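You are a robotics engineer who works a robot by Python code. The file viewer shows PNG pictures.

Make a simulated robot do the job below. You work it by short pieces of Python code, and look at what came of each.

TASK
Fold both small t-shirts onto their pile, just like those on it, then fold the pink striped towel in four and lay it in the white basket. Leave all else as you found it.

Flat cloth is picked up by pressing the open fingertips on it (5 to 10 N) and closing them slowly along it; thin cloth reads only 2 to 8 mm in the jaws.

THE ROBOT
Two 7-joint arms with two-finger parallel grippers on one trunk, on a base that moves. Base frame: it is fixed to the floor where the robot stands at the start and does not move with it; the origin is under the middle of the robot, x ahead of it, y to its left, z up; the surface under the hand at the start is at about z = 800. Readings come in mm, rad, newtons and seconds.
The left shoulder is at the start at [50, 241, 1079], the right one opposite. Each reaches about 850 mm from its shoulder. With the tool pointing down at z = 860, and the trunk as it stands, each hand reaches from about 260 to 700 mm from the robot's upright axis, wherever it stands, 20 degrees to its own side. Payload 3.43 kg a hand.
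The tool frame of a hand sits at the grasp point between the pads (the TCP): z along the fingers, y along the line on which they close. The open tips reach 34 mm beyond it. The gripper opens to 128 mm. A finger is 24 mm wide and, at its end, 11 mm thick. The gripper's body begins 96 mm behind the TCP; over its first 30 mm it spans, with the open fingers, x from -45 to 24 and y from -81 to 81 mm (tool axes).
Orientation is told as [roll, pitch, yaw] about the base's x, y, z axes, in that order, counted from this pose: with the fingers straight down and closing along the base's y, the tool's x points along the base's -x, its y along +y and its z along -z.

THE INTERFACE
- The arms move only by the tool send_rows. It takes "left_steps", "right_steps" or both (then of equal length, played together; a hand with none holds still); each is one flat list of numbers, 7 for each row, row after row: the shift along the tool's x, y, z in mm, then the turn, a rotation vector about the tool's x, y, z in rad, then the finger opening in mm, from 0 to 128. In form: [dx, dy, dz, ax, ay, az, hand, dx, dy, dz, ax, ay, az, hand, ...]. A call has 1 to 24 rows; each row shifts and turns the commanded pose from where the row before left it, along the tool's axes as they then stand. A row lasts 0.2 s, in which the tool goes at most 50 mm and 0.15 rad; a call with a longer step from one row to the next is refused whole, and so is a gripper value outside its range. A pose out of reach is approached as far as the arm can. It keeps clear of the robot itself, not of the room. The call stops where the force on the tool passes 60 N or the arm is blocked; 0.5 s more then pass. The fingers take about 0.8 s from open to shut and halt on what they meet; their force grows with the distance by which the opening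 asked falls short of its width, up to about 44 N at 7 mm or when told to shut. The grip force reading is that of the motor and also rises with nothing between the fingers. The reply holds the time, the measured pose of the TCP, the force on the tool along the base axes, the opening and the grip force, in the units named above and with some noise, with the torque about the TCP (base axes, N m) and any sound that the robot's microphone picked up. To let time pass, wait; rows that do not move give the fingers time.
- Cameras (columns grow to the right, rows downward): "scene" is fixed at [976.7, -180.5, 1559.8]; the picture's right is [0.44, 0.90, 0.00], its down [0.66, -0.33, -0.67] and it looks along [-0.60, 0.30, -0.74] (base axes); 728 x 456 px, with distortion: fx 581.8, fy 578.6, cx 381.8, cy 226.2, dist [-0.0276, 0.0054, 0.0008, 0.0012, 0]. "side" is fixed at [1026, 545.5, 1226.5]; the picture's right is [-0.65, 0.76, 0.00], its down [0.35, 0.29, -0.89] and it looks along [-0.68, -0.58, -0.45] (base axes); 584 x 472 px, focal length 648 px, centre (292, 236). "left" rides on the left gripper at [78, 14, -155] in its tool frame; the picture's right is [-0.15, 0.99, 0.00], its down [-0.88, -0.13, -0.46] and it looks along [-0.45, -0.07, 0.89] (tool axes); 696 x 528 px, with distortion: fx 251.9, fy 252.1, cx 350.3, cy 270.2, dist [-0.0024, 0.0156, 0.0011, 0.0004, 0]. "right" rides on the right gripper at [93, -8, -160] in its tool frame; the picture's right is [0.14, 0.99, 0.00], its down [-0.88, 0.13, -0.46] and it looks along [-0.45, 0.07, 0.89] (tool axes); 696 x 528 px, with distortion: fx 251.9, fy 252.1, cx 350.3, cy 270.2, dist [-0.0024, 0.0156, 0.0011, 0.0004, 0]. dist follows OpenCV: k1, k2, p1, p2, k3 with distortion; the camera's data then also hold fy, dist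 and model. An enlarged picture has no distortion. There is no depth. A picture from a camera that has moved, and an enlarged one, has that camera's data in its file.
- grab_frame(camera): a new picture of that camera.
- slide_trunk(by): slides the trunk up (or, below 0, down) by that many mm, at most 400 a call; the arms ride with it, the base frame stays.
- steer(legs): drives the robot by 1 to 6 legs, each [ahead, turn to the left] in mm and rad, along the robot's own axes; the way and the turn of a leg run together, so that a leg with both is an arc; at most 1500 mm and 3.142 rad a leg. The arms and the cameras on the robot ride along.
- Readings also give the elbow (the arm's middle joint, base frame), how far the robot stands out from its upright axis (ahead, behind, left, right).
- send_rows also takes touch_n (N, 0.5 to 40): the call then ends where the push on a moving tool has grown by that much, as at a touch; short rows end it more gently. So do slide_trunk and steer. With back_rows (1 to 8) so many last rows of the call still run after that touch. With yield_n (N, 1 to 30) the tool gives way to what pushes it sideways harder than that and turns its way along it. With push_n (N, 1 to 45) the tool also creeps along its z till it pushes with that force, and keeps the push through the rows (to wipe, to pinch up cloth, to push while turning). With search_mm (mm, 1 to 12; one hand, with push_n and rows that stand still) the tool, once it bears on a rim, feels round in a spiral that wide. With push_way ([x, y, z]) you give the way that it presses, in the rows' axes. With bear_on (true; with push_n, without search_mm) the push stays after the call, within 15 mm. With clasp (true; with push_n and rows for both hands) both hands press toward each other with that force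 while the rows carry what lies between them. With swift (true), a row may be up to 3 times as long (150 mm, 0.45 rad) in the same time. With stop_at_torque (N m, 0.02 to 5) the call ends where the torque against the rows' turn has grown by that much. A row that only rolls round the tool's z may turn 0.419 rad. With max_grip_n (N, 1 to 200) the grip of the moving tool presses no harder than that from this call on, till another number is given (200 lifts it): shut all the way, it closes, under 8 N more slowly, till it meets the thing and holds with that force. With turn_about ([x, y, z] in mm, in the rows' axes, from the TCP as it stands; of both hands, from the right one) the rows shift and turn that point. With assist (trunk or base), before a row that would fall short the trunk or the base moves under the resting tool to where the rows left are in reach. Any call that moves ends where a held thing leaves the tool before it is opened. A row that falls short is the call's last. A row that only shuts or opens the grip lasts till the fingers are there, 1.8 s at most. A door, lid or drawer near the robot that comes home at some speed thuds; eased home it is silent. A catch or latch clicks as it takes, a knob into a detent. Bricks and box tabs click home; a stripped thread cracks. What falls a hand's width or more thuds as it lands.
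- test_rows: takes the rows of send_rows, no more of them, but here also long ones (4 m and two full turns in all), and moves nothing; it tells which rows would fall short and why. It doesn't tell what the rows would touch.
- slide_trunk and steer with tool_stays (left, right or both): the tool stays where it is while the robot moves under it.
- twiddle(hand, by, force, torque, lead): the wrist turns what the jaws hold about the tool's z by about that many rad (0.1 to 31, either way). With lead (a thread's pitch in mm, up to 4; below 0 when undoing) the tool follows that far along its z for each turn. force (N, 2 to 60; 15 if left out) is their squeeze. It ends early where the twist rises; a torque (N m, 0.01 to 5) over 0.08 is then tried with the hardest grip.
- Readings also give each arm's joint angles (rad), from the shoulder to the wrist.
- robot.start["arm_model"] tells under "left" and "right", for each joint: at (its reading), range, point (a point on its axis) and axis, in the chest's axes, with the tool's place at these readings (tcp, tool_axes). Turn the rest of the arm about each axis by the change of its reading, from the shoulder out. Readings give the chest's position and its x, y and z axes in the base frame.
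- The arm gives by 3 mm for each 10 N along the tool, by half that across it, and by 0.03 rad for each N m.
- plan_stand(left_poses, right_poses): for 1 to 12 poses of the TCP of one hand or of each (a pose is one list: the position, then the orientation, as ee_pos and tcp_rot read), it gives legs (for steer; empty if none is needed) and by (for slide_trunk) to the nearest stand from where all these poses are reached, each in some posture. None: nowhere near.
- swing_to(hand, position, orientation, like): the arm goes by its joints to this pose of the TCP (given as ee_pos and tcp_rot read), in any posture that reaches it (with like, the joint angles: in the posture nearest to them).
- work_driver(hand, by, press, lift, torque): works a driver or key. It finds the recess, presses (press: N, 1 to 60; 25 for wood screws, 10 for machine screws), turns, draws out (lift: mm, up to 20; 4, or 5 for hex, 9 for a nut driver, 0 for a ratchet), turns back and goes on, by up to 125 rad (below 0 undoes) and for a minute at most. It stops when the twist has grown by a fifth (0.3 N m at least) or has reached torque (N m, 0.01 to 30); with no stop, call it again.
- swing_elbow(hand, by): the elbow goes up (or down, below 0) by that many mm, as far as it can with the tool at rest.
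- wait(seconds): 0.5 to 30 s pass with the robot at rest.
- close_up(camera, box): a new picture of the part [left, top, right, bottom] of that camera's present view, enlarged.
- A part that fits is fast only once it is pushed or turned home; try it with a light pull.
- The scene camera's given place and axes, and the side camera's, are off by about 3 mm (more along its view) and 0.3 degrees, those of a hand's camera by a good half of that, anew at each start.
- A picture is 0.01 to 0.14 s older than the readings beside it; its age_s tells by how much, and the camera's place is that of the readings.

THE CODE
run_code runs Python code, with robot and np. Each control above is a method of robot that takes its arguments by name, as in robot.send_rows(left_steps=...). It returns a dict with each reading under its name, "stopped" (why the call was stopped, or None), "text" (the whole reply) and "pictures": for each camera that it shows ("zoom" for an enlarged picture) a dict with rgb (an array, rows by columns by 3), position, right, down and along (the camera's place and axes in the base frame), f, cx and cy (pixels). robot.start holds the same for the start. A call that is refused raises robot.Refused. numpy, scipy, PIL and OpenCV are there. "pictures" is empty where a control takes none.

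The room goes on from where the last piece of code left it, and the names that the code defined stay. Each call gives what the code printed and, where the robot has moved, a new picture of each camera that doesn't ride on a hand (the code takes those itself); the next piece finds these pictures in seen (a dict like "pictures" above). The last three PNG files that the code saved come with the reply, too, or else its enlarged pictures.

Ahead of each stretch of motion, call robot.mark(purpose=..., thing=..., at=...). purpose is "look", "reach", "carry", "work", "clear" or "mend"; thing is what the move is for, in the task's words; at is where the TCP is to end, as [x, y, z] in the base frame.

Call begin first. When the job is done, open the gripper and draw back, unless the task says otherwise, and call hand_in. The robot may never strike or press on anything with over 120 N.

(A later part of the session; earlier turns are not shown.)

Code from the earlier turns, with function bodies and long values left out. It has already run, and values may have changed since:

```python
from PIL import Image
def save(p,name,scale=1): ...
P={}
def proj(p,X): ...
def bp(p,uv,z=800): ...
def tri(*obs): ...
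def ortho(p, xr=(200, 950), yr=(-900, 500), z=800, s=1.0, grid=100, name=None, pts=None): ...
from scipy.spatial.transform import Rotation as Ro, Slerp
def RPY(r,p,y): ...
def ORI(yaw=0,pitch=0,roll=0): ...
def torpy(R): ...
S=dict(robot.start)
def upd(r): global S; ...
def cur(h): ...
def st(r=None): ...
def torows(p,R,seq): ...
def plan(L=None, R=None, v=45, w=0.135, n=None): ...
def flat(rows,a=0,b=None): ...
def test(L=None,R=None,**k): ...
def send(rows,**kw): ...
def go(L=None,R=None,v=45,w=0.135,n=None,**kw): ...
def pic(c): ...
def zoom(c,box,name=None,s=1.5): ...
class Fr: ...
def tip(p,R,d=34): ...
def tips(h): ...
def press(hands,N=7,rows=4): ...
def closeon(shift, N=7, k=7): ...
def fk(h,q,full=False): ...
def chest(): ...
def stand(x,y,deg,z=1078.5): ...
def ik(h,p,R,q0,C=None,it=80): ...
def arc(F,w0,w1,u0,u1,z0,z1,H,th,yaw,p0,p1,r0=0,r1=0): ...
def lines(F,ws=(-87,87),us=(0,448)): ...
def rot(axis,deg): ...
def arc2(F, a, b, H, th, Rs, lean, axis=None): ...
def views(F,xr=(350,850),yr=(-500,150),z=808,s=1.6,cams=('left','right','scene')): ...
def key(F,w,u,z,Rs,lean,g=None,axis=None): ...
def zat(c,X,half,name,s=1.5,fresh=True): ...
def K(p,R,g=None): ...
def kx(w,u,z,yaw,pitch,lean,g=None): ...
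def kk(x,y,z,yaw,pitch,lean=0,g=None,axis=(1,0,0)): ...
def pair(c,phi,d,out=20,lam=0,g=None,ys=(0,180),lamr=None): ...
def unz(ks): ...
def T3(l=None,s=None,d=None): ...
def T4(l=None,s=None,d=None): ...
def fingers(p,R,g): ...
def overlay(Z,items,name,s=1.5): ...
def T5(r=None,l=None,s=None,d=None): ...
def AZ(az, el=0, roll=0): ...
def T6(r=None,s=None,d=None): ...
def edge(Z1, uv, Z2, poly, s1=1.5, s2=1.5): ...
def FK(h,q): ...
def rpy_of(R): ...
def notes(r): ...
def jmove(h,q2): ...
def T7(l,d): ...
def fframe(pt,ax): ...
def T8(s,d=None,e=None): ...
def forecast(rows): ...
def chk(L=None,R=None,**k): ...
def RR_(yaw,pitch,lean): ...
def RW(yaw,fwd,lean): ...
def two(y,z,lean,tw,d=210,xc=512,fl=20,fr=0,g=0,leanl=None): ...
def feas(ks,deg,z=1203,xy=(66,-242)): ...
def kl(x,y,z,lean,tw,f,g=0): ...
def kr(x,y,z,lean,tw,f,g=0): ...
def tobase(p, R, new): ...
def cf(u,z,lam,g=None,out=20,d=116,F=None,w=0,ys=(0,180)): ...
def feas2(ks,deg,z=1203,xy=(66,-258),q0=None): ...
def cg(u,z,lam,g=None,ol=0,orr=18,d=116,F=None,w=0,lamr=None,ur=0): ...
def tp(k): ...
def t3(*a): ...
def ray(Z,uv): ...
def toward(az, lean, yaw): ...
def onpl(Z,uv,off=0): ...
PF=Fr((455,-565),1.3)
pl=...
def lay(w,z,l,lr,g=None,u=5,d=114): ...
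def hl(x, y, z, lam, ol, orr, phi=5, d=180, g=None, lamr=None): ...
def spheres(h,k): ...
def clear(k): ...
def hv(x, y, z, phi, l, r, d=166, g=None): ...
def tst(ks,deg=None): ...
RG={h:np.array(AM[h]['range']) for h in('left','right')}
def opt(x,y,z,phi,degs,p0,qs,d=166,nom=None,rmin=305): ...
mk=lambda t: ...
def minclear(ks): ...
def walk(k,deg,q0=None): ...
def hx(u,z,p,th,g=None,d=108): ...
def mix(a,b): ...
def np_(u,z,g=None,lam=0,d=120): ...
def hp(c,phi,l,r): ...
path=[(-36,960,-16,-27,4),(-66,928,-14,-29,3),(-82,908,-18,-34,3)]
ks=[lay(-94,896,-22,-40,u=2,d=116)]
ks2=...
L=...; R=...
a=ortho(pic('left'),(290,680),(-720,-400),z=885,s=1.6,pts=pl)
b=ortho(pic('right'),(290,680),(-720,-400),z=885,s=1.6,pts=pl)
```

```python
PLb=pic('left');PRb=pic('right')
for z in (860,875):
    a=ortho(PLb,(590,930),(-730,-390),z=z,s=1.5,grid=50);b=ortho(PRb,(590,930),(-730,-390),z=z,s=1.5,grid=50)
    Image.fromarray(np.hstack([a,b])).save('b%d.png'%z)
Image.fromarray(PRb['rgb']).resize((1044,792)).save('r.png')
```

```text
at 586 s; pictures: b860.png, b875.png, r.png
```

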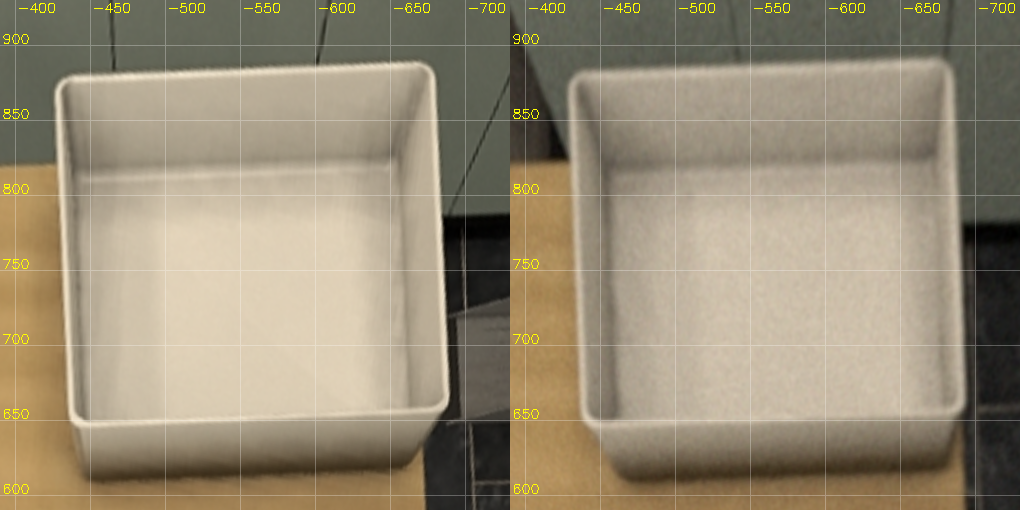

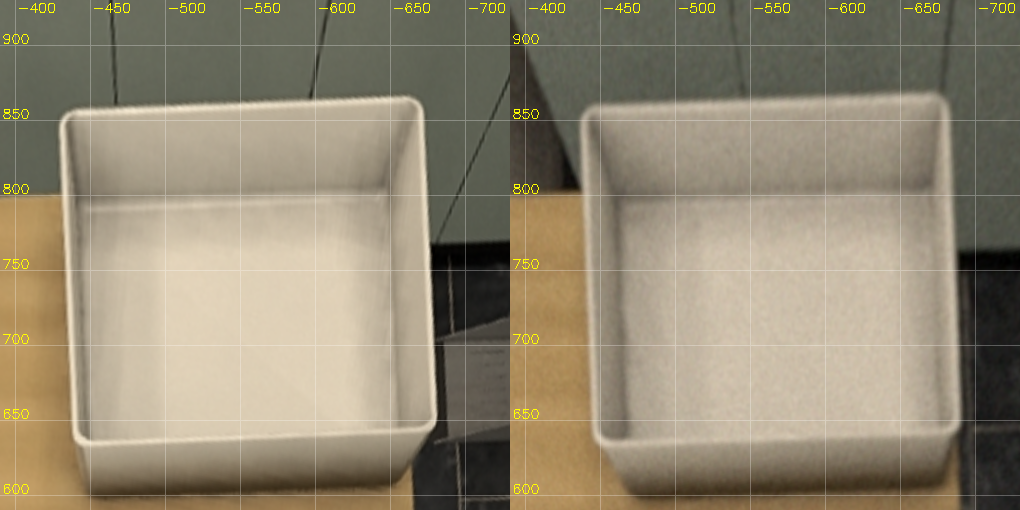

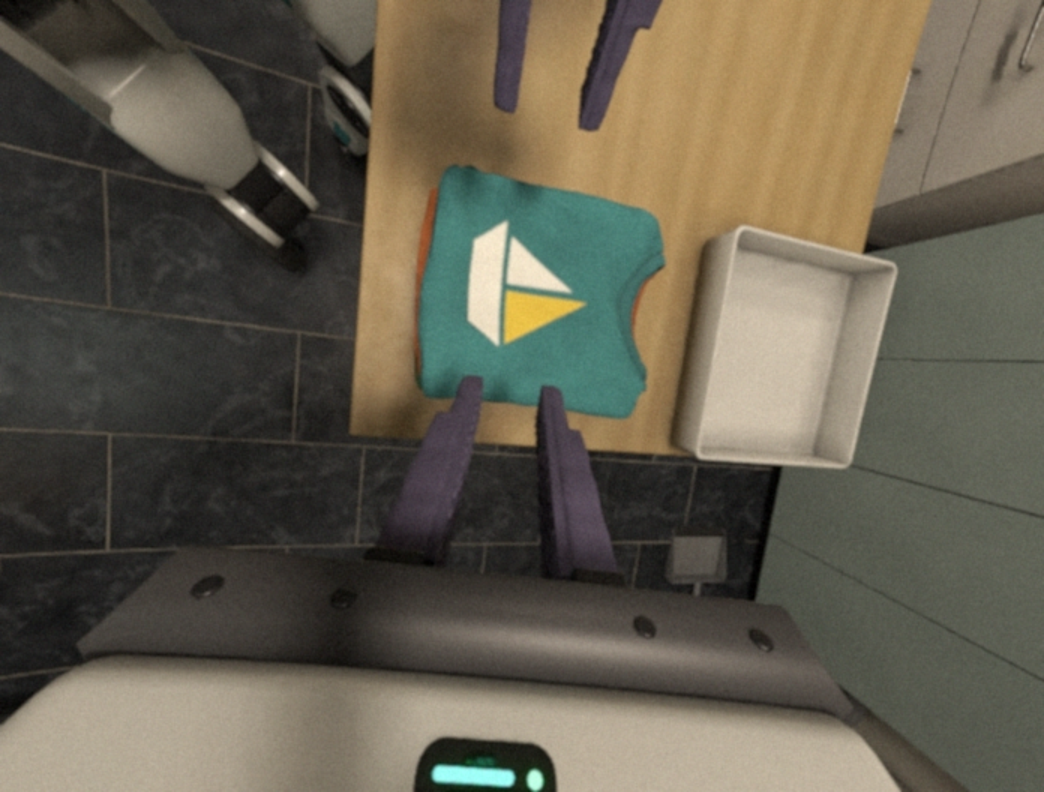

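```python
Zs=zoom('scene',[455,310,685,456],'ts.png',1.5)
Zi=zoom('side',[40,300,340,472],'ti.png',1.5)
ortho(pic('scene'),(600,900),(40,420),z=815,s=2.5,grid=50,name='to.png')
print(Zs['rgb'].shape,Zi['rgb'].shape)
```

```text
(453, 728, 3) (472, 584, 3)
at 586 s; pictures: ts.png, ti.png, to.png
```

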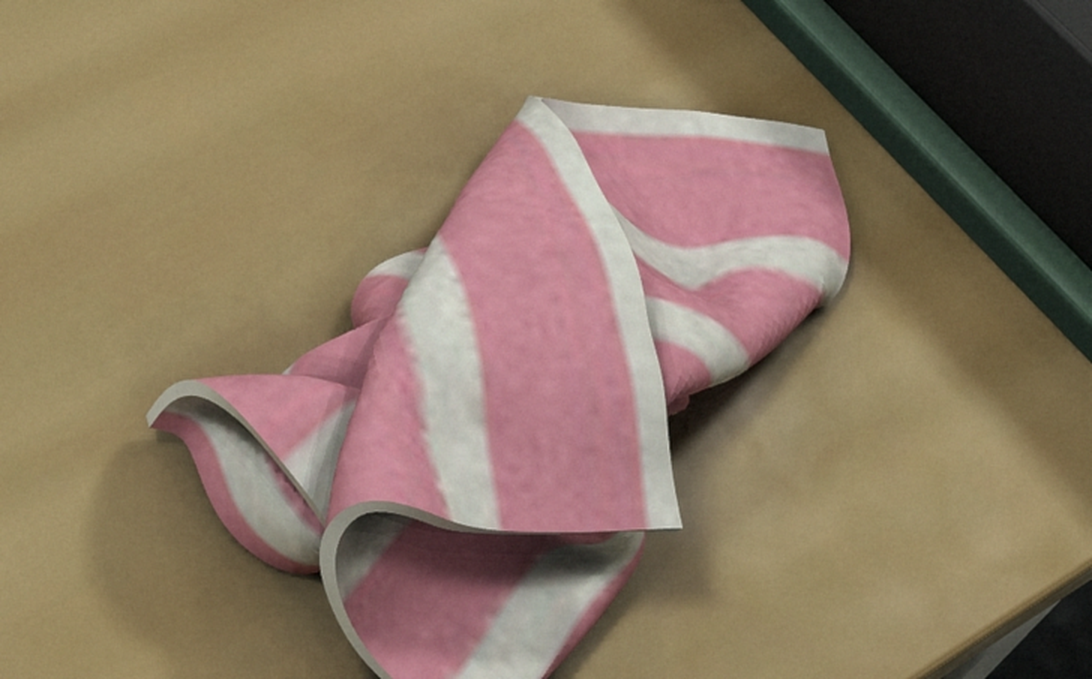

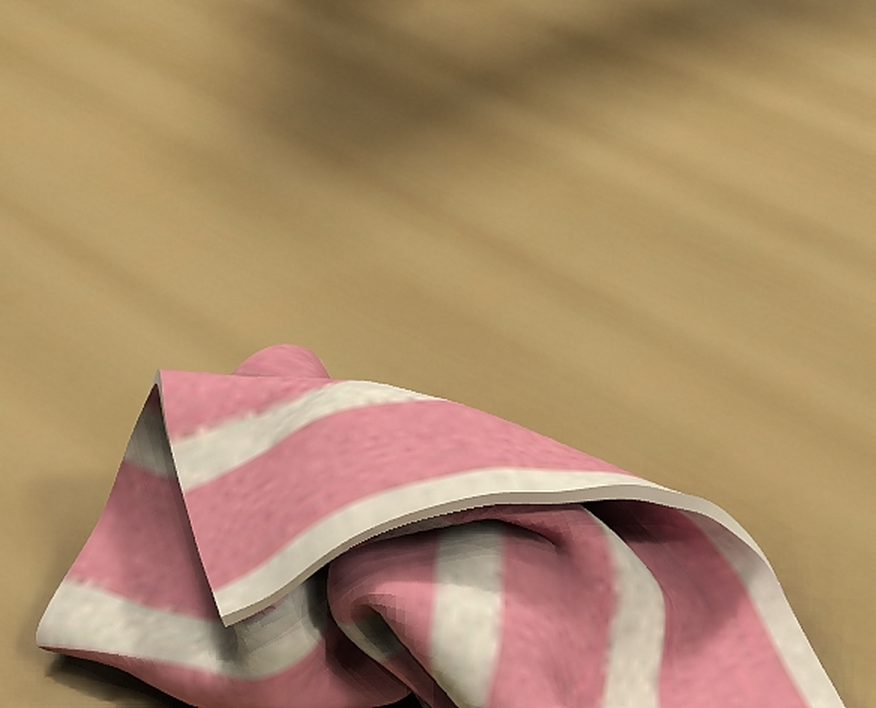

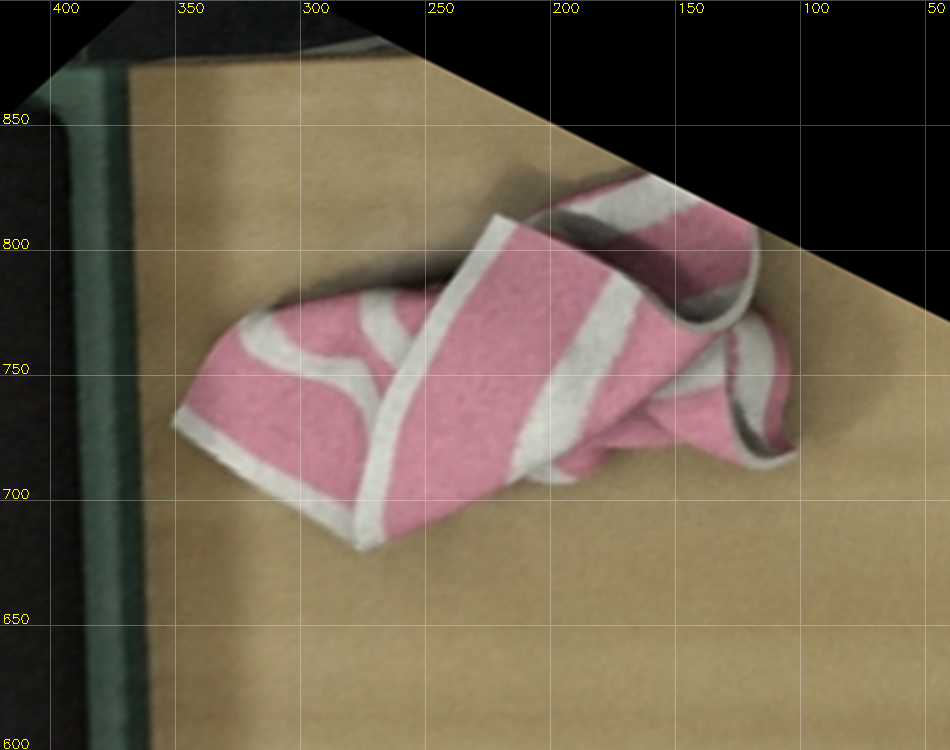

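```python
print('A',t3((Zs,(681,527)),(Zi,(220,615))))
print('arch',t3((Zs,(345,512)),(Zi,(160,372))))
print('B',bp(Zs,np.array((824,130))/1.5,803).round(),bp(Zs,np.array((824,130))/1.5,820).round())
print('V',bp(Zs,np.array((535,98))/1.5,810).round())
ps=pic('scene');pi=pic('side')
for nm,uv,z in [('basket foot',(325,165),0),('basket foot2',(245,190),0),('rim near',(341,112),250),('rim far',(312,72),250),('rim near left',(232,158),250),('bucket foot',(362,122),0),('wall foot',(350,75),0),('wall foot2',(150,130),0)]:
    print(nm,bp(ps,uv,z).round())
print({k:v for k,v in S.items() if 'stand' in k or 'trunk' in k})
print(robot.start['text'][:1500])
```

```text
A (array([826.7, 198. , 857.9]), [2.4, 2.4])
arch (array([785.7, 113.2, 871.2]), [1.8, 1.8])
B [728. 361. 803.] [734. 348. 820.]
V [679. 279. 810.]
basket foot [-703.  396.    0.]
basket foot2 [-706.   63.    0.]
rim near [-683.  471.  250.]
rim far [-983.  474.  250.]
rim near left [-609.   31.  250.]
bucket foot [-892.  648.    0.]
wall foot [-1252.   752.     0.]
wall foot2 [-1251.  -194.     0.]
{'trunk travel left (down, up)': [-375.0, 26.0], 'stands out': [560.0, 280.0, 400.0, 510.0]}
t: 0.0
left_ee_pos: [374.5, 231.8, 1055.7]
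left_tcp_rot: [0.0, 0.0, 0.0]
left_ft_force: [0.0, 0.0, 0.0]
left_wrist_torque: [0.0, 0.0, 0.0]
left_grip_width: 128.0
left_finger_force: 0.0
left_joint angles: [-0.431, 2.386, 0.845, 1.897, 2.328, -1.539, 0.827]
left_elbow: [161.0, 443.0, 1288.0]
right_ee_pos: [429.7, -95.0, 1056.0]
right_tcp_rot: [-0.002, 0.0, 0.002]
right_ft_force: [0.0, 0.0, 0.0]
right_wrist_torque: [0.0, 0.0, 0.0]
right_grip_width: 128.0
right_finger_force: 0.0
right_joint angles: [1.941, 0.433, -1.375, 1.573, -1.216, 1.908, -1.911]
right_elbow: [319.0, -354.0, 1187.0]
trunk travel left (down, up): [-250.0, 151.0]
robot x, y, heading: [-0.9, 6.0, -0.001]
stands out: [480.0, 280.0, 520.0, 420.0]
chest position: [-0.0, 0.0, 1078.7]
chest axes: [[1.0, 0.0, 0.0], [0.0, 1.0, 0.0], [0.0, 0.0, 1.0]]
at 586 s; pictures: none, as the robot has not moved
```

```python
A=np.array([827,198,858.]);B=np.array([729,358,804.])
def reach(h,k,x,y,deg,z=1203,via=8):
    q=np.array(S[h+'_joint angles']);c,A_=chest();c2,A2=stand(x,y,deg,z);p0,R0=cur(h);p0=c2+A2@A_.T@(p0-c);R0=A2@A_.T@R0
    rv=Ro.from_matrix(R0.T@k[1]).as_rotvec()
    for a in np.linspace(1/via,1,via): q,e1,e2=ik(h,p0+(k[0]-p0)*a,R0@Ro.from_rotvec(rv*a).as_matrix(),q,(c2,A2),it=40)
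    m=np.minimum(q-RG[h][:,0],RG[h][:,1]-q)
    return '%d/%.2f j%d q%s'%(e1+e2*300,m.min(),m.argmin()+1,q.round(2))
for s in [(98,210,10,1203),(98,210,10,1100),(98,260,10,1203),(90,230,16,1203),(90,230,16,1100)]:
    print(s)
    for ln in (15,22):print('  L',ln,reach('left',K(B+[-8,-18,0],toward(20,ln,57)),*s))
    for ln in (22,30,38):print('  R',ln,reach('right',K(A+[-22,-6,-12],toward(15,ln,15)),*s))
```

```text
(98, 210, 10, 1203)
  L 15 0/0.35 j2 q[ 1.35 -0.05 -1.69  0.73 -1.87  1.2  -1.45]
  L 22 0/0.42 j2 q[ 1.37  0.01 -1.77  0.94 -2.    1.15 -1.24]
  R 22 0/0.51 j7 q[ 1.39  0.3  -1.6   0.95 -1.89  1.09 -2.49]
  R 30 0/0.72 j7 q[ 1.38  0.4  -1.65  1.17 -2.07  0.98 -2.29]
  R 38 0/0.56 j5 q[ 1.36  0.47 -1.7   1.32 -2.3   0.9  -2.07]
(98, 210, 10, 1100)
  L 15 0/0.41 j2 q[ 1.52  0.01 -1.6   0.89 -1.82  1.38 -1.42]
  L 22 0/0.47 j2 q[ 1.53  0.07 -1.67  1.08 -1.92  1.33 -1.25]
  R 22 0/0.50 j7 q[ 1.55  0.34 -1.54  1.03 -1.82  1.27 -2.5 ]
  R 30 0/0.67 j7 q[ 1.53  0.45 -1.57  1.26 -1.97  1.16 -2.33]
  R 38 0/0.71 j5 q[ 1.51  0.52 -1.62  1.43 -2.15  1.07 -2.16]
(98, 260, 10, 1203)
  L 15 0/0.18 j2 q[ 1.34 -0.22 -1.69  0.55 -1.86  1.2  -1.46]
  L 22 0/0.26 j2 q[ 1.36 -0.14 -1.78  0.8  -1.98  1.16 -1.23]
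  R 22 0/0.48 j7 q[ 1.38  0.45 -1.58  1.07 -1.9   1.08 -2.53]
  R 30 0/0.66 j7 q[ 1.36  0.54 -1.62  1.26 -2.07  0.97 -2.34]
  R 38 0/0.56 j5 q[ 1.33  0.61 -1.67  1.4  -2.3   0.87 -2.13]
(90, 230, 16, 1203)
  L 15 13/0.02 j2 q[ 1.31 -0.38 -1.57  0.3  -1.94  1.16 -1.67]
  L 22 0/0.11 j2 q[ 1.33 -0.3  -1.75  0.54 -1.94  1.11 -1.44]
  R 22 0/0.56 j7 q[ 1.38  0.54 -1.59  1.13 -1.92  1.09 -2.44]
  R 30 0/0.75 j7 q[ 1.36  0.63 -1.63  1.32 -2.1   0.99 -2.25]
  R 38 0/0.53 j5 q[ 1.33  0.69 -1.67  1.45 -2.33  0.9  -2.04]
(90, 230, 16, 1100)
  L 15 0/0.05 j2 q[ 1.51 -0.35 -1.59  0.4  -1.79  1.34 -1.65]
  L 22 0/0.20 j2 q[ 1.52 -0.2  -1.66  0.76 -1.89  1.29 -1.4 ]
  R 22 0/0.54 j7 q[ 1.54  0.57 -1.52  1.2  -1.84  1.28 -2.46]
  R 30 0/0.69 j7 q[ 1.52  0.67 -1.55  1.4  -1.99  1.18 -2.31]
  R 38 0/0.69 j5 q[ 1.5   0.74 -1.59  1.56 -2.17  1.08 -2.15]
at 586 s; pictures: none, as the robot has not moved
```

```python
def sim(legs,x=None):
    x,y,h=x or (S['chest position'][0],S['chest position'][1],S['robot x, y, heading'][2])
    for d,t in legs:
        if abs(t)<1e-6:x+=d*np.cos(h);y+=d*np.sin(h)
        else:x+=d/t*(np.sin(h+t)-np.sin(h));y-=d/t*(np.cos(h+t)-np.cos(h))
        h+=t;print(round(x),round(y),round(np.degrees(h),1))
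def three(d,tx,ty,th):
    x,y=S['chest position'][:2];h=S['robot x, y, heading'][2];x-=d*np.cos(h);y-=d*np.sin(h)
    c=np.arctan2(ty-y,tx-x);Lc=np.hypot(ty-y,tx-x);th=np.radians(th);h1=2*c-th;t=th-h1
    return [[-d,0.],[0.,float(h1-h)],[float(Lc*(t/2)/np.sin(t/2)),float(t)]]
legs=three(340,96,215,6);print(legs);sim(legs)
robot.mark(purpose='reach',thing='pink striped towel',at=[760,270,950])
r=upd(robot.steer(legs=legs));notes(r);st()
```

```text
[[-340, 0.0], [0.0, 1.9684856175116083], [450.6032272604404, -1.2697658623919486]]
-215 -69 -34.0
-215 -69 78.8
96 215 6.0
  ! stops so far: 3
  ! stopped in leg 3: the robot was blocked (the scanner: something stands in the base's way); the commanded pose is now the measured one
t 599.4 stop stopped in leg 3: the robot was blocked (the scanner: something stands in the base's way); the commanded pose is now the measured one base [-4.7, 179.8, 0.36] chest [-4.8, 177.9, 1205.5]
  left [ 359.4  313.5 1040.9] rpy [ -8.5  20.  142.7] F [-2.1  1.  -0.7] w 30.4 gf 0.1 elb [197.0, 618.0, 1196.9] q [ 1.53  0.39 -1.34  2.12 -1.83  1.61  0.7 ]
  right [ 502.8  214.4 1040.7] rpy [ 12.7  19.5 -29.7] F [ 0.6 -0.3 -0.1] w 30.0 gf 0.0 elb [419.0, -136.0, 1197.0] q [ 1.52  0.77 -1.33  1.62 -1.31  1.5  -1.36]
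at 599 s; pictures: scene, side
```

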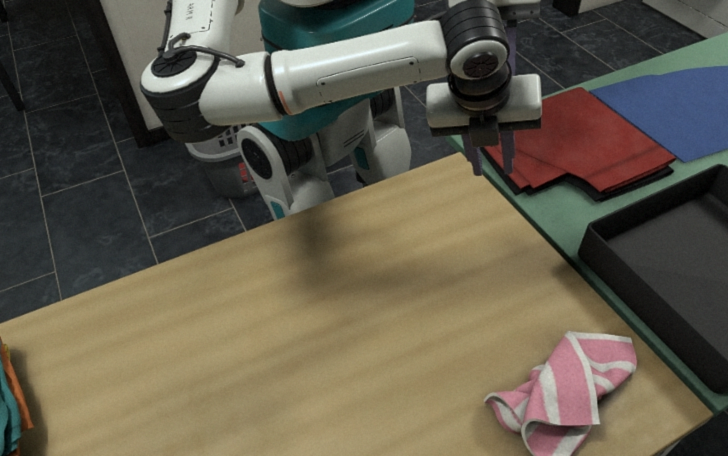

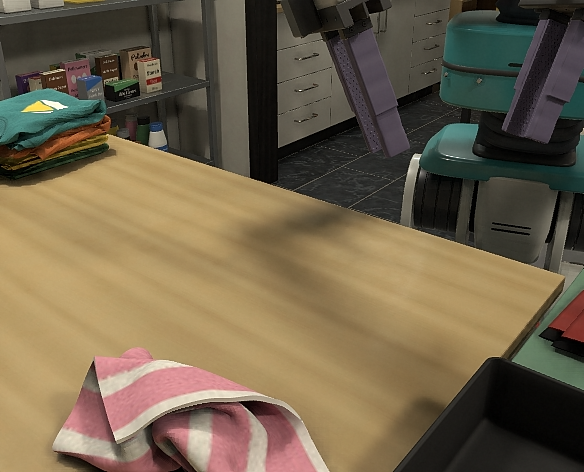

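```python
def inrob(X,b): 
    h=np.radians(b[2]);d=np.array(X[:2])-b[:2];return np.round([d@[np.cos(h),np.sin(h)],d@[-np.sin(h),np.cos(h)],X[2]])
b0=np.array([66.8,-259,-34.])
for Zp,uv in [(PLb,(725,350)),(PLb,(720,385)),(PRb,(318,205)),(PRb,(280,248)),(PRb,(365,155)),(PRb,(225,200))]:
    for z in (60,):
        X=bp(Zp,np.array(uv)/1.5,z);print(uv,X.round(),inrob(X,b0))
print(S['stands out'])
Image.fromarray(pic('left')['rgb']).resize((1044,792)).save('l.png');Image.fromarray(pic('right')['rgb']).resize((1044,792)).save('r.png')
```

```text
(725, 350) [   7. -455.   60.] [  60. -196.   60.]
(720, 385) [  25. -359.   60.] [  21. -106.   60.]
(318, 205) [  37. -298.   60.] [ -3. -49.  60.]
(280, 248) [ -39. -425.   60.] [   5. -197.   60.]
(365, 155) [ 135. -146.   60.] [ -6. 132.  60.]
(225, 200) [-162. -341.   60.] [-144. -196.   60.]
[560.0, 280.0, 400.0, 510.0]
at 599 s; pictures: l.png, r.png
```

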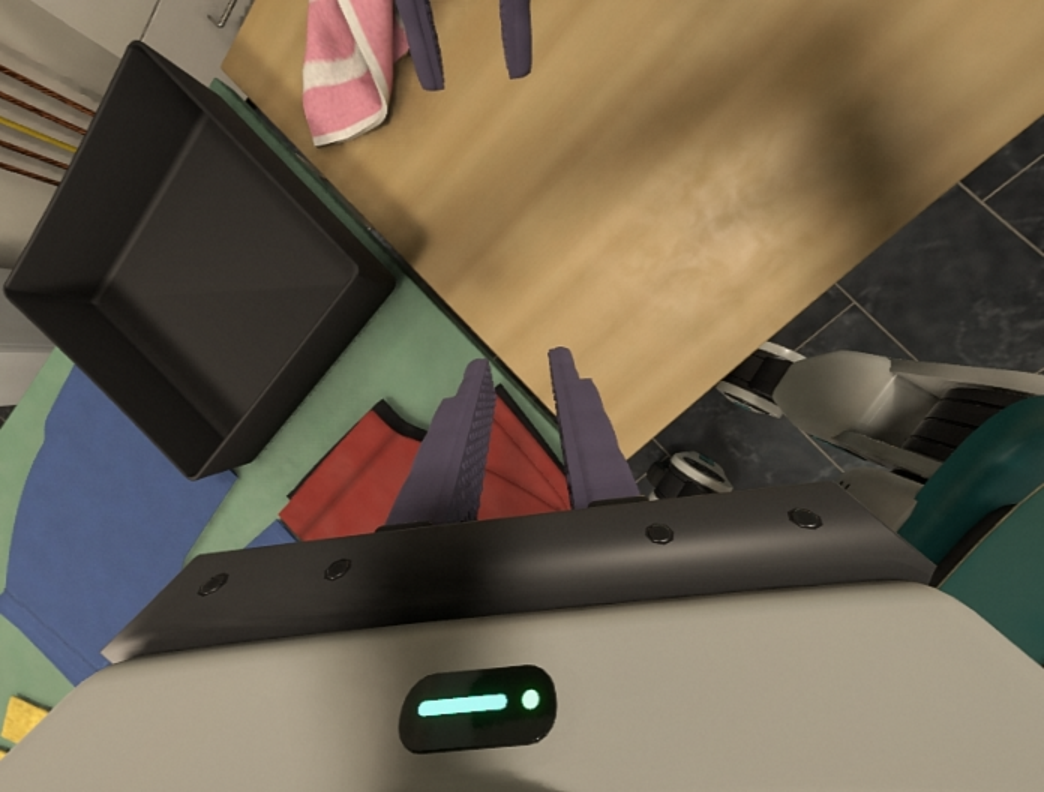

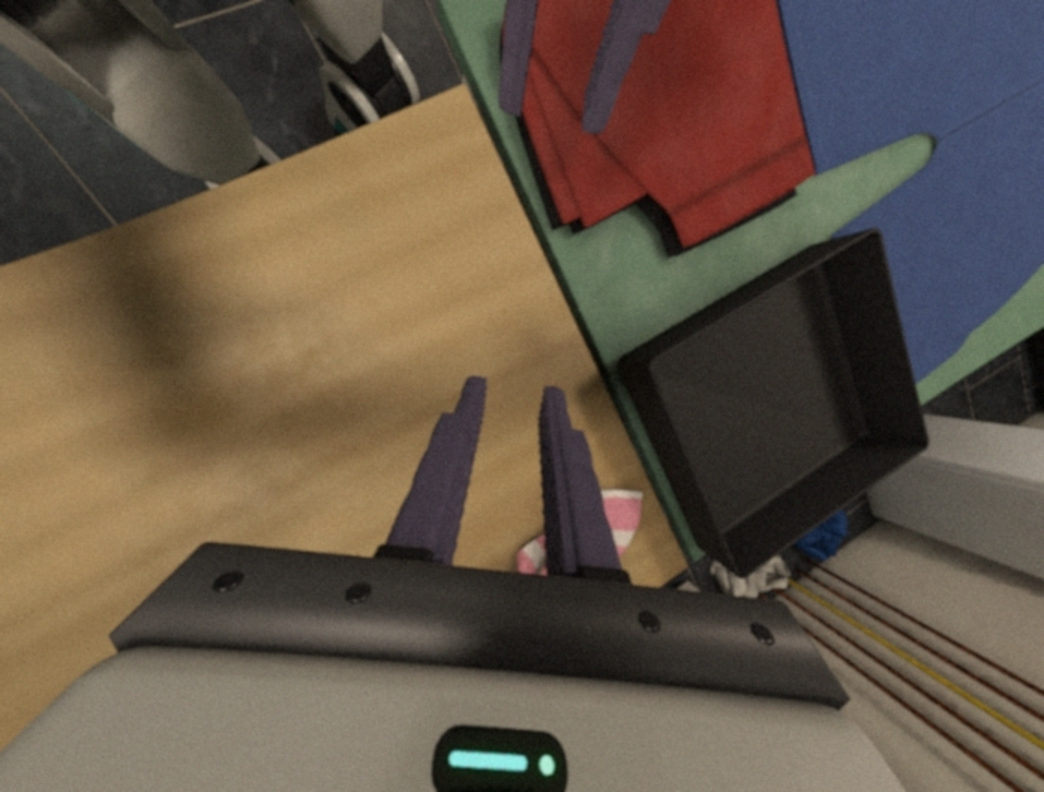

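```python
def curve3(Z1,c1,Z2,c2,s=1.5):
    c2=np.array(c2,float);t=np.linspace(0,len(c2)-1,300);cc=np.c_[np.interp(t,range(len(c2)),c2[:,0]),np.interp(t,range(len(c2)),c2[:,1])]
    for p in c1:
        best=min((tri((Z1,np.array(p)/s),(Z2,q/s)) for q in cc),key=lambda a:a[1][0]);print(p,best)
Zs=zoom('scene',[500,350,660,456],'ts.png',1.5)
Zi=zoom('side',[45,320,245,472],'ti.png',1.5)
Zl=zat('left',(760,260,840),70,'tl.png')
```

```text
at 599 s; pictures: ts.png, ti.png, tl.png
```

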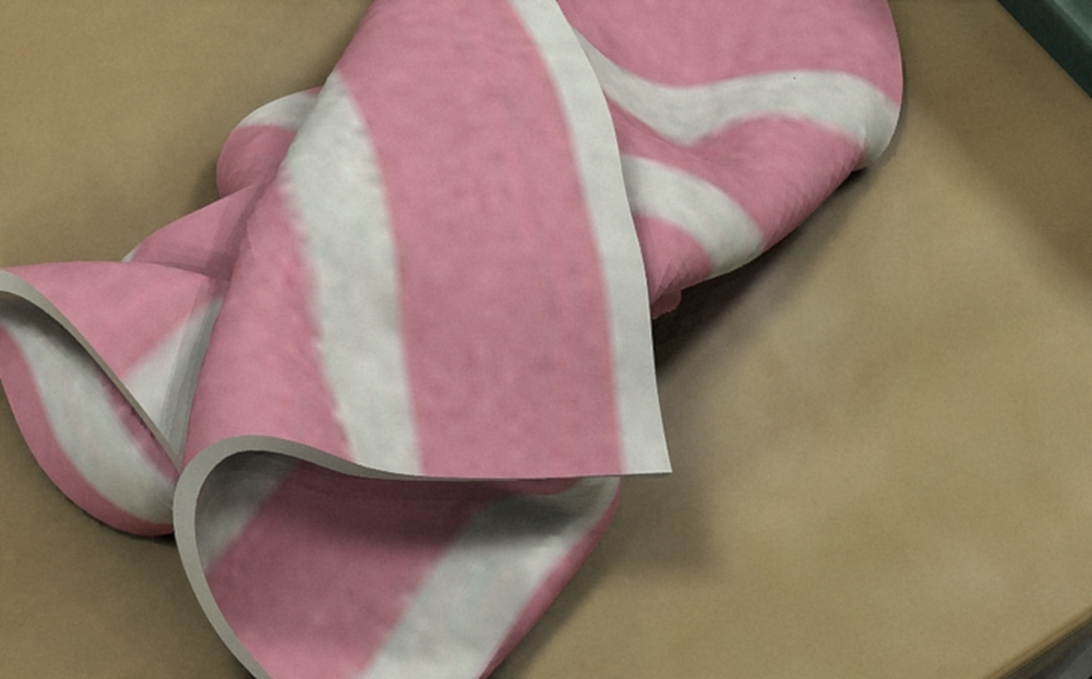

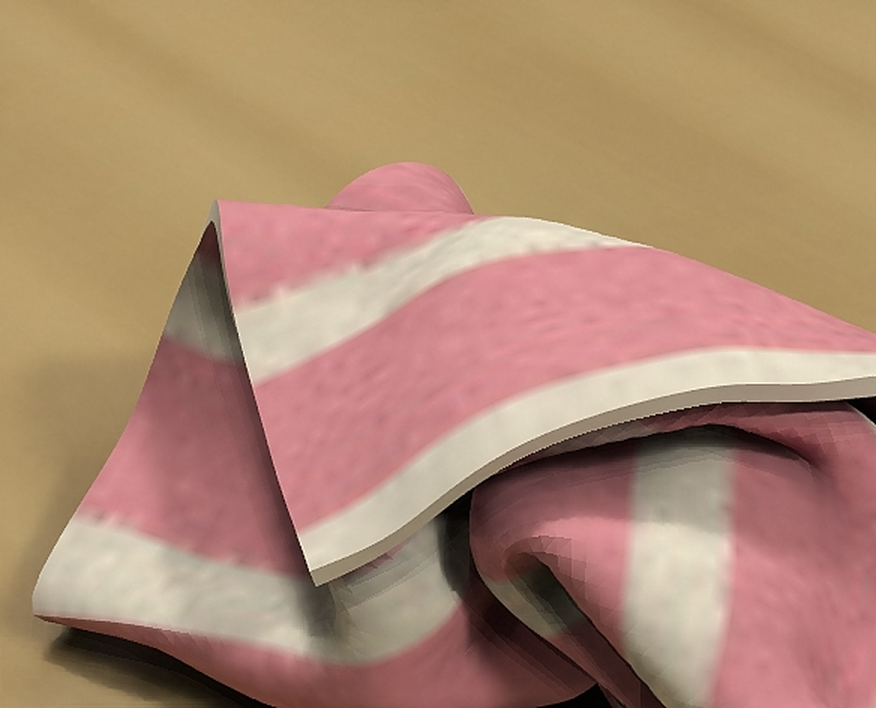

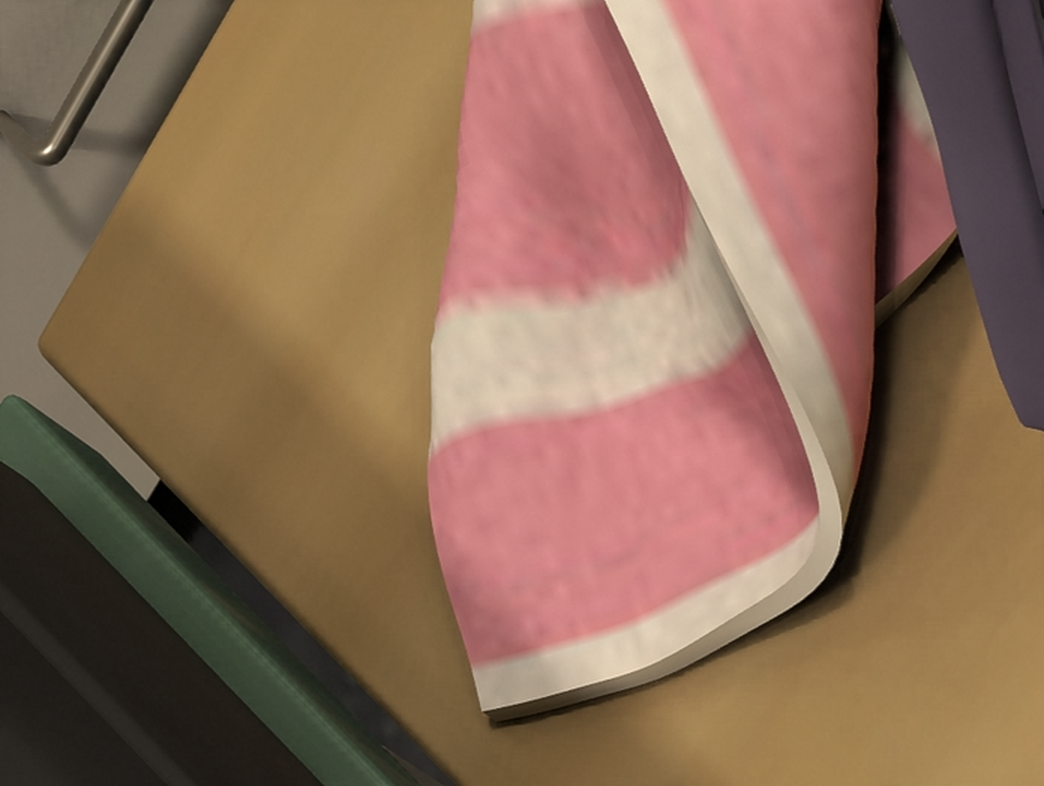

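```python
for a,b in [((671,472),(310,570)),((623,473),(300,533)),((420,474),(255,387)),((355,462),(234,310))]: print(t3((Zs,a),(Zi,b)))
curve3(Zs,[(662,420),(652,330),(640,240),(622,160),(600,80)],Zi,[(310,570),(390,535),(480,470),(580,420),(700,388),(800,382),(876,378)])
print('stripe inner');curve3(Zs,[(408,400),(402,300),(390,220)],Zi,[(255,387),(330,350),(420,290),(500,258),(620,246)])
print('B',bp(Zl,np.array((482,712))/1.5,805).round(),bp(Zl,np.array((640,672))/1.5,805).round(),bp(Zl,np.array((450,590))/1.5,805).round())
```

```text
(array([826.7, 198.3, 857.6]), [2.2, 2.2])
(array([822.6, 189.6, 857.8]), [2.1, 2.1])
(array([805.6, 152.6, 859.6]), [2.4, 2.4])
(array([799.9, 139. , 867.2]), [2.3, 2.3])
(662, 420) (array([815.7, 203.8, 859.2]), [0.1, 0.1])
(652, 330) (array([801.8, 210.3, 867. ]), [0.1, 0.1])
(640, 240) (array([786.8, 218.1, 872.3]), [0.0, 0.0])
(622, 160) (array([771.6, 226. , 873.4]), [0.0, 0.0])
(600, 80) (array([754.4, 235.3, 871.1]), [0.1, 0.1])
stripe inner
(408, 400) (array([790.9, 159. , 863.5]), [0.0, 0.0])
(402, 300) (array([775.7, 167.2, 871.5]), [0.0, 0.0])
(390, 220) (array([761.3, 174.8, 873.6]), [0.0, 0.0])
B [729. 352. 805.] [706. 321. 805.] [751. 340. 805.]
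at 599 s; pictures: none, as the robot has not moved
```

```python
def az(a): return np.array([np.cos(np.radians(a)),np.sin(np.radians(a)),0.])
A=np.array([826.7,198.3,857.6]);RA=toward(19,38,19);fA=RA[:,2]
tA=A-24*az(19)+[0,0,2]+19*fA;print(tA)
RB=toward(20,22,55)
bx=(-4.8,177.9)
pL,RL=tobase(tip((670,335,975),RB),RB,(*bx,-8));print(pL)
kL=(pL,RL,34);kR=K(tA-75*fA,RA,72)
print(minclear([(cur('left'),cur('right')),(kL,kR)]))
ok=chk([kL],[kR]);chk([kL,kL],[kR,K(tA,RA,72)])
```

```text
[815.06782205 194.29471993 844.62779568]
[ 503.5758268   629.81963058 1006.52425106]
[58.0]
10 rows; every row is in reach
   left lowest elbow (0, array([ 185.,  632., 1200.])) limit margin (np.float64(0.41), 'j6', 3) q end [ 1.6   0.56 -1.56  1.31 -1.91  1.48 -1.29]
   right lowest elbow (9, array([ 426., -104., 1164.])) limit margin (np.float64(0.51), 'j6', 0) q end [ 1.41  0.66 -1.59  1.24 -2.12  0.91 -2.33]
12 rows; every row is in reach
   left lowest elbow (0, array([ 185.,  632., 1200.])) limit margin (np.float64(0.41), 'j6', 3) q end [ 1.6   0.56 -1.56  1.31 -1.91  1.48 -1.29]
   right lowest elbow (11, array([ 429.,  -40., 1132.])) limit margin (np.float64(0.47), 'j7', 11) q end [ 1.32  0.45 -1.58  0.81 -2.02  0.73 -2.54]
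at 599 s; pictures: scene, side
```

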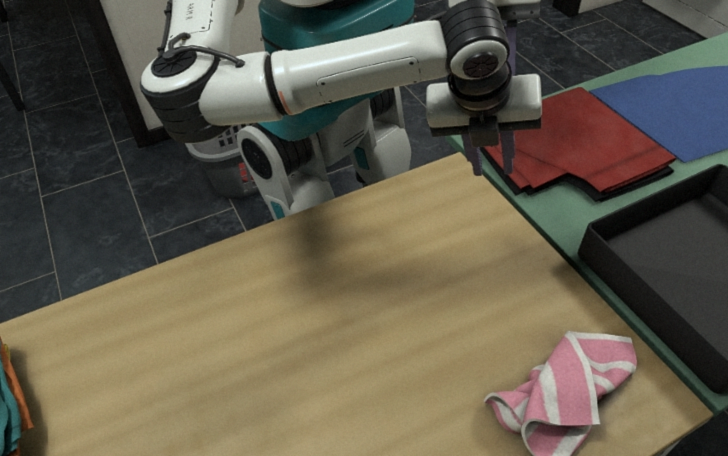

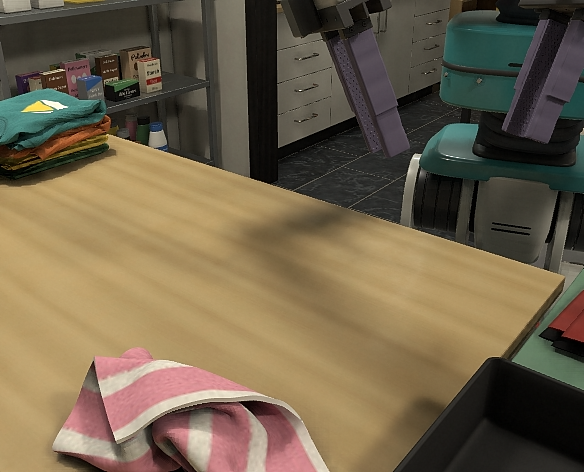

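```python
rim=tri((pic('scene'),(590,224)),(pic('side'),(494,358)));print('tray rim',rim)
if rim[0][2]<930:
    robot.mark(purpose='reach',thing='pink striped towel, raised corner',at=[float(v) for v in tip(tA,RA)])
    r=go([kL],[kR]);st()
    Zr=zat('right',tA,130,None);overlay(Zr,[(tA,RA,72)],'r.png')
    Zi=zoom('side',[20,250,300,472]);overlay(Zi,[(tA,RA,72)],'ti.png')
    Zs=zoom('scene',[470,310,680,456]);overlay(Zs,[(tA,RA,72)],'ts.png')
```

```text
tray rim (array([568.9, 387.9, 882.7]), [4.3, 4.3])
t 602.3 stop None base [-4.7, 179.8, 0.36] chest [-4.8, 177.9, 1205.5]
  left [ 504.1  630.1 1006.6] rpy [-13.  -17.8  85.8] F [-3.6  0.5  1.3] w 34.3 gf 0.0 elb [160.0, 656.0, 1213.0] q [ 1.6   0.56 -1.55  1.3  -1.92  1.48 -1.29]
  right [751.8 172.1 930.4] rpy [  0.  -38.1  19. ] F [-2.   0.6  0.6] w 71.9 gf 0.0 elb [426.0, -105.0, 1162.0] q [ 1.4   0.66 -1.58  1.25 -2.13  0.91 -2.33]
at 602 s; pictures: scene, side, r.png, ti.png, ts.png
```

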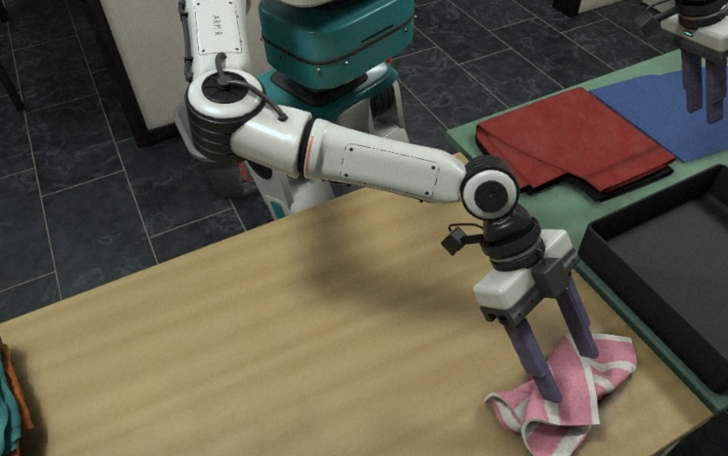

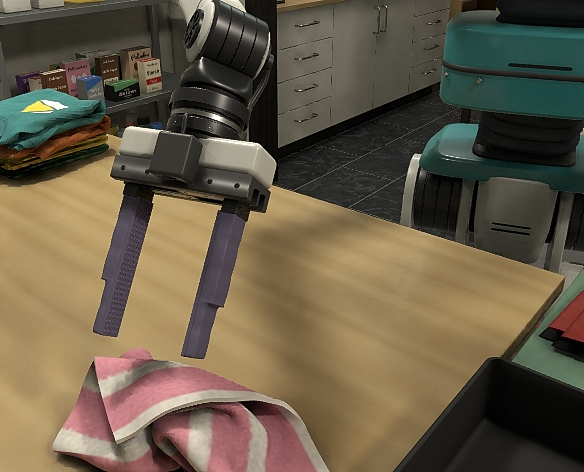

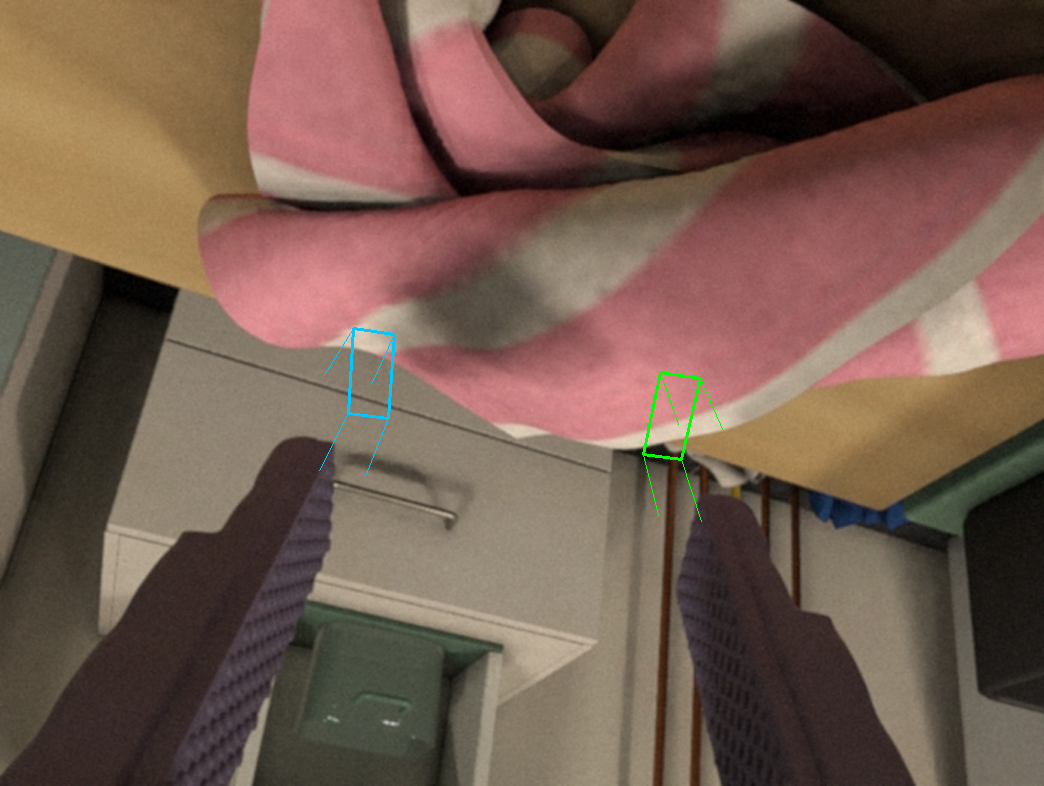

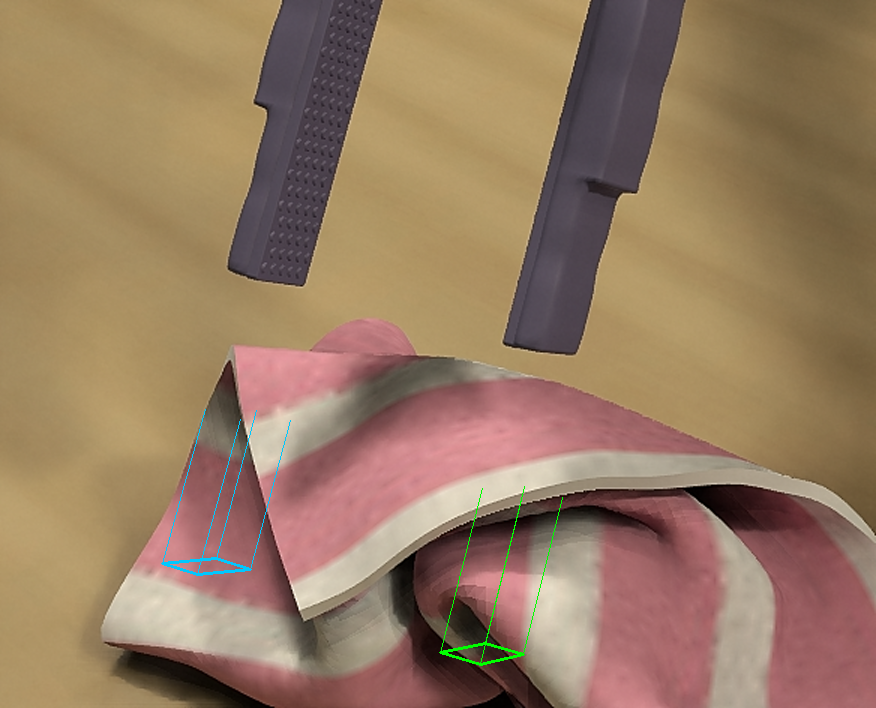

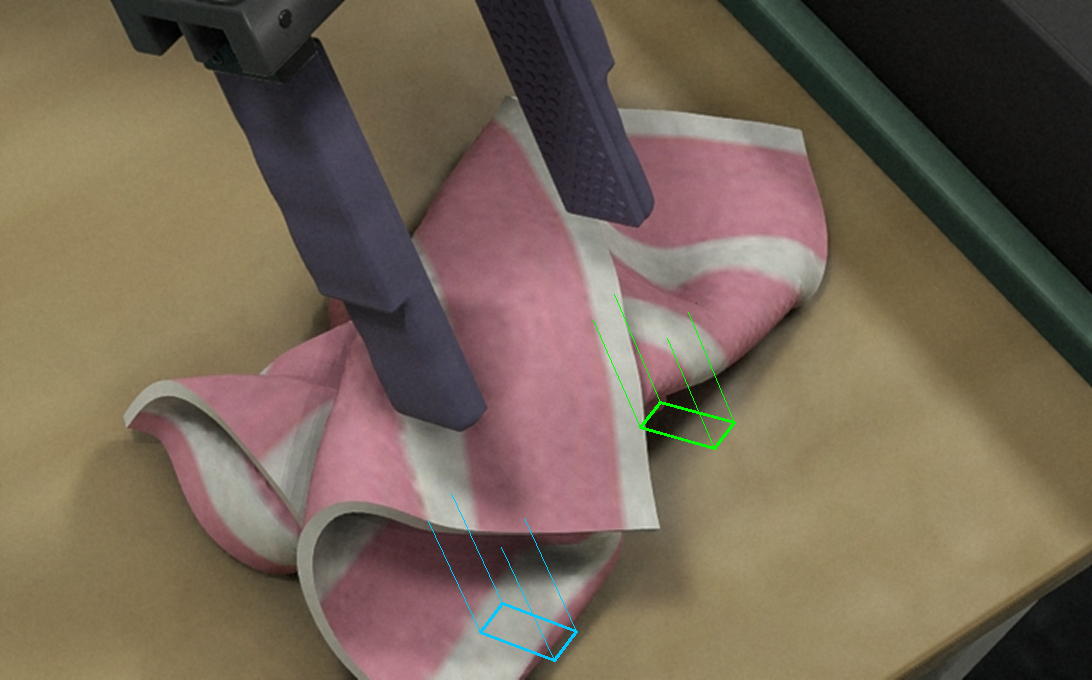

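```python
print(t3((Zr,(515,437)),(Zs,(659,528)),(Zi,(298,606))))
tA=A-21*az(19)+[0,0,1]+19*fA
ks=[K(tA+[-10,-3,42],RA,80),K(tA,RA,80)]
if chk(None,ks,v=30):
    r=go(None,ks,v=30);st()
Zr=zat('right',tA,130,'r.png');Zi=zoom('side',[20,280,280,472],'ti.png');Zs=zoom('scene',[470,310,680,456],'ts.png')
```

```text
(array([825.2, 197.3, 854.7]), [2.7, 3.2, 3.2])
4 rows; every row is in reach
   right lowest elbow (3, array([ 428.,  -35., 1130.])) limit margin (np.float64(0.44), 'j7', 3) q end [ 1.31  0.43 -1.56  0.78 -2.02  0.73 -2.56]
t 603.5 stop None base [-4.7, 179.8, 0.36] chest [-4.8, 178.0, 1205.6]
  left [ 504.   629.8 1006.7] rpy [-13.  -17.8  85.8] F [-3.3  1.3  0.9] w 34.3 gf 0.1 elb [160.0, 656.0, 1213.0] q [ 1.6   0.56 -1.55  1.3  -1.92  1.48 -1.29]
  right [798.  189.2 869.7] rpy [  0.1 -37.8  19. ] F [-1.5 -0.8 -0.4] w 80.2 gf 0.0 elb [428.1, -34.0, 1129.9] q [ 1.31  0.42 -1.56  0.77 -2.01  0.74 -2.57]
at 604 s; pictures: scene, side, r.png, ti.png, ts.png
```

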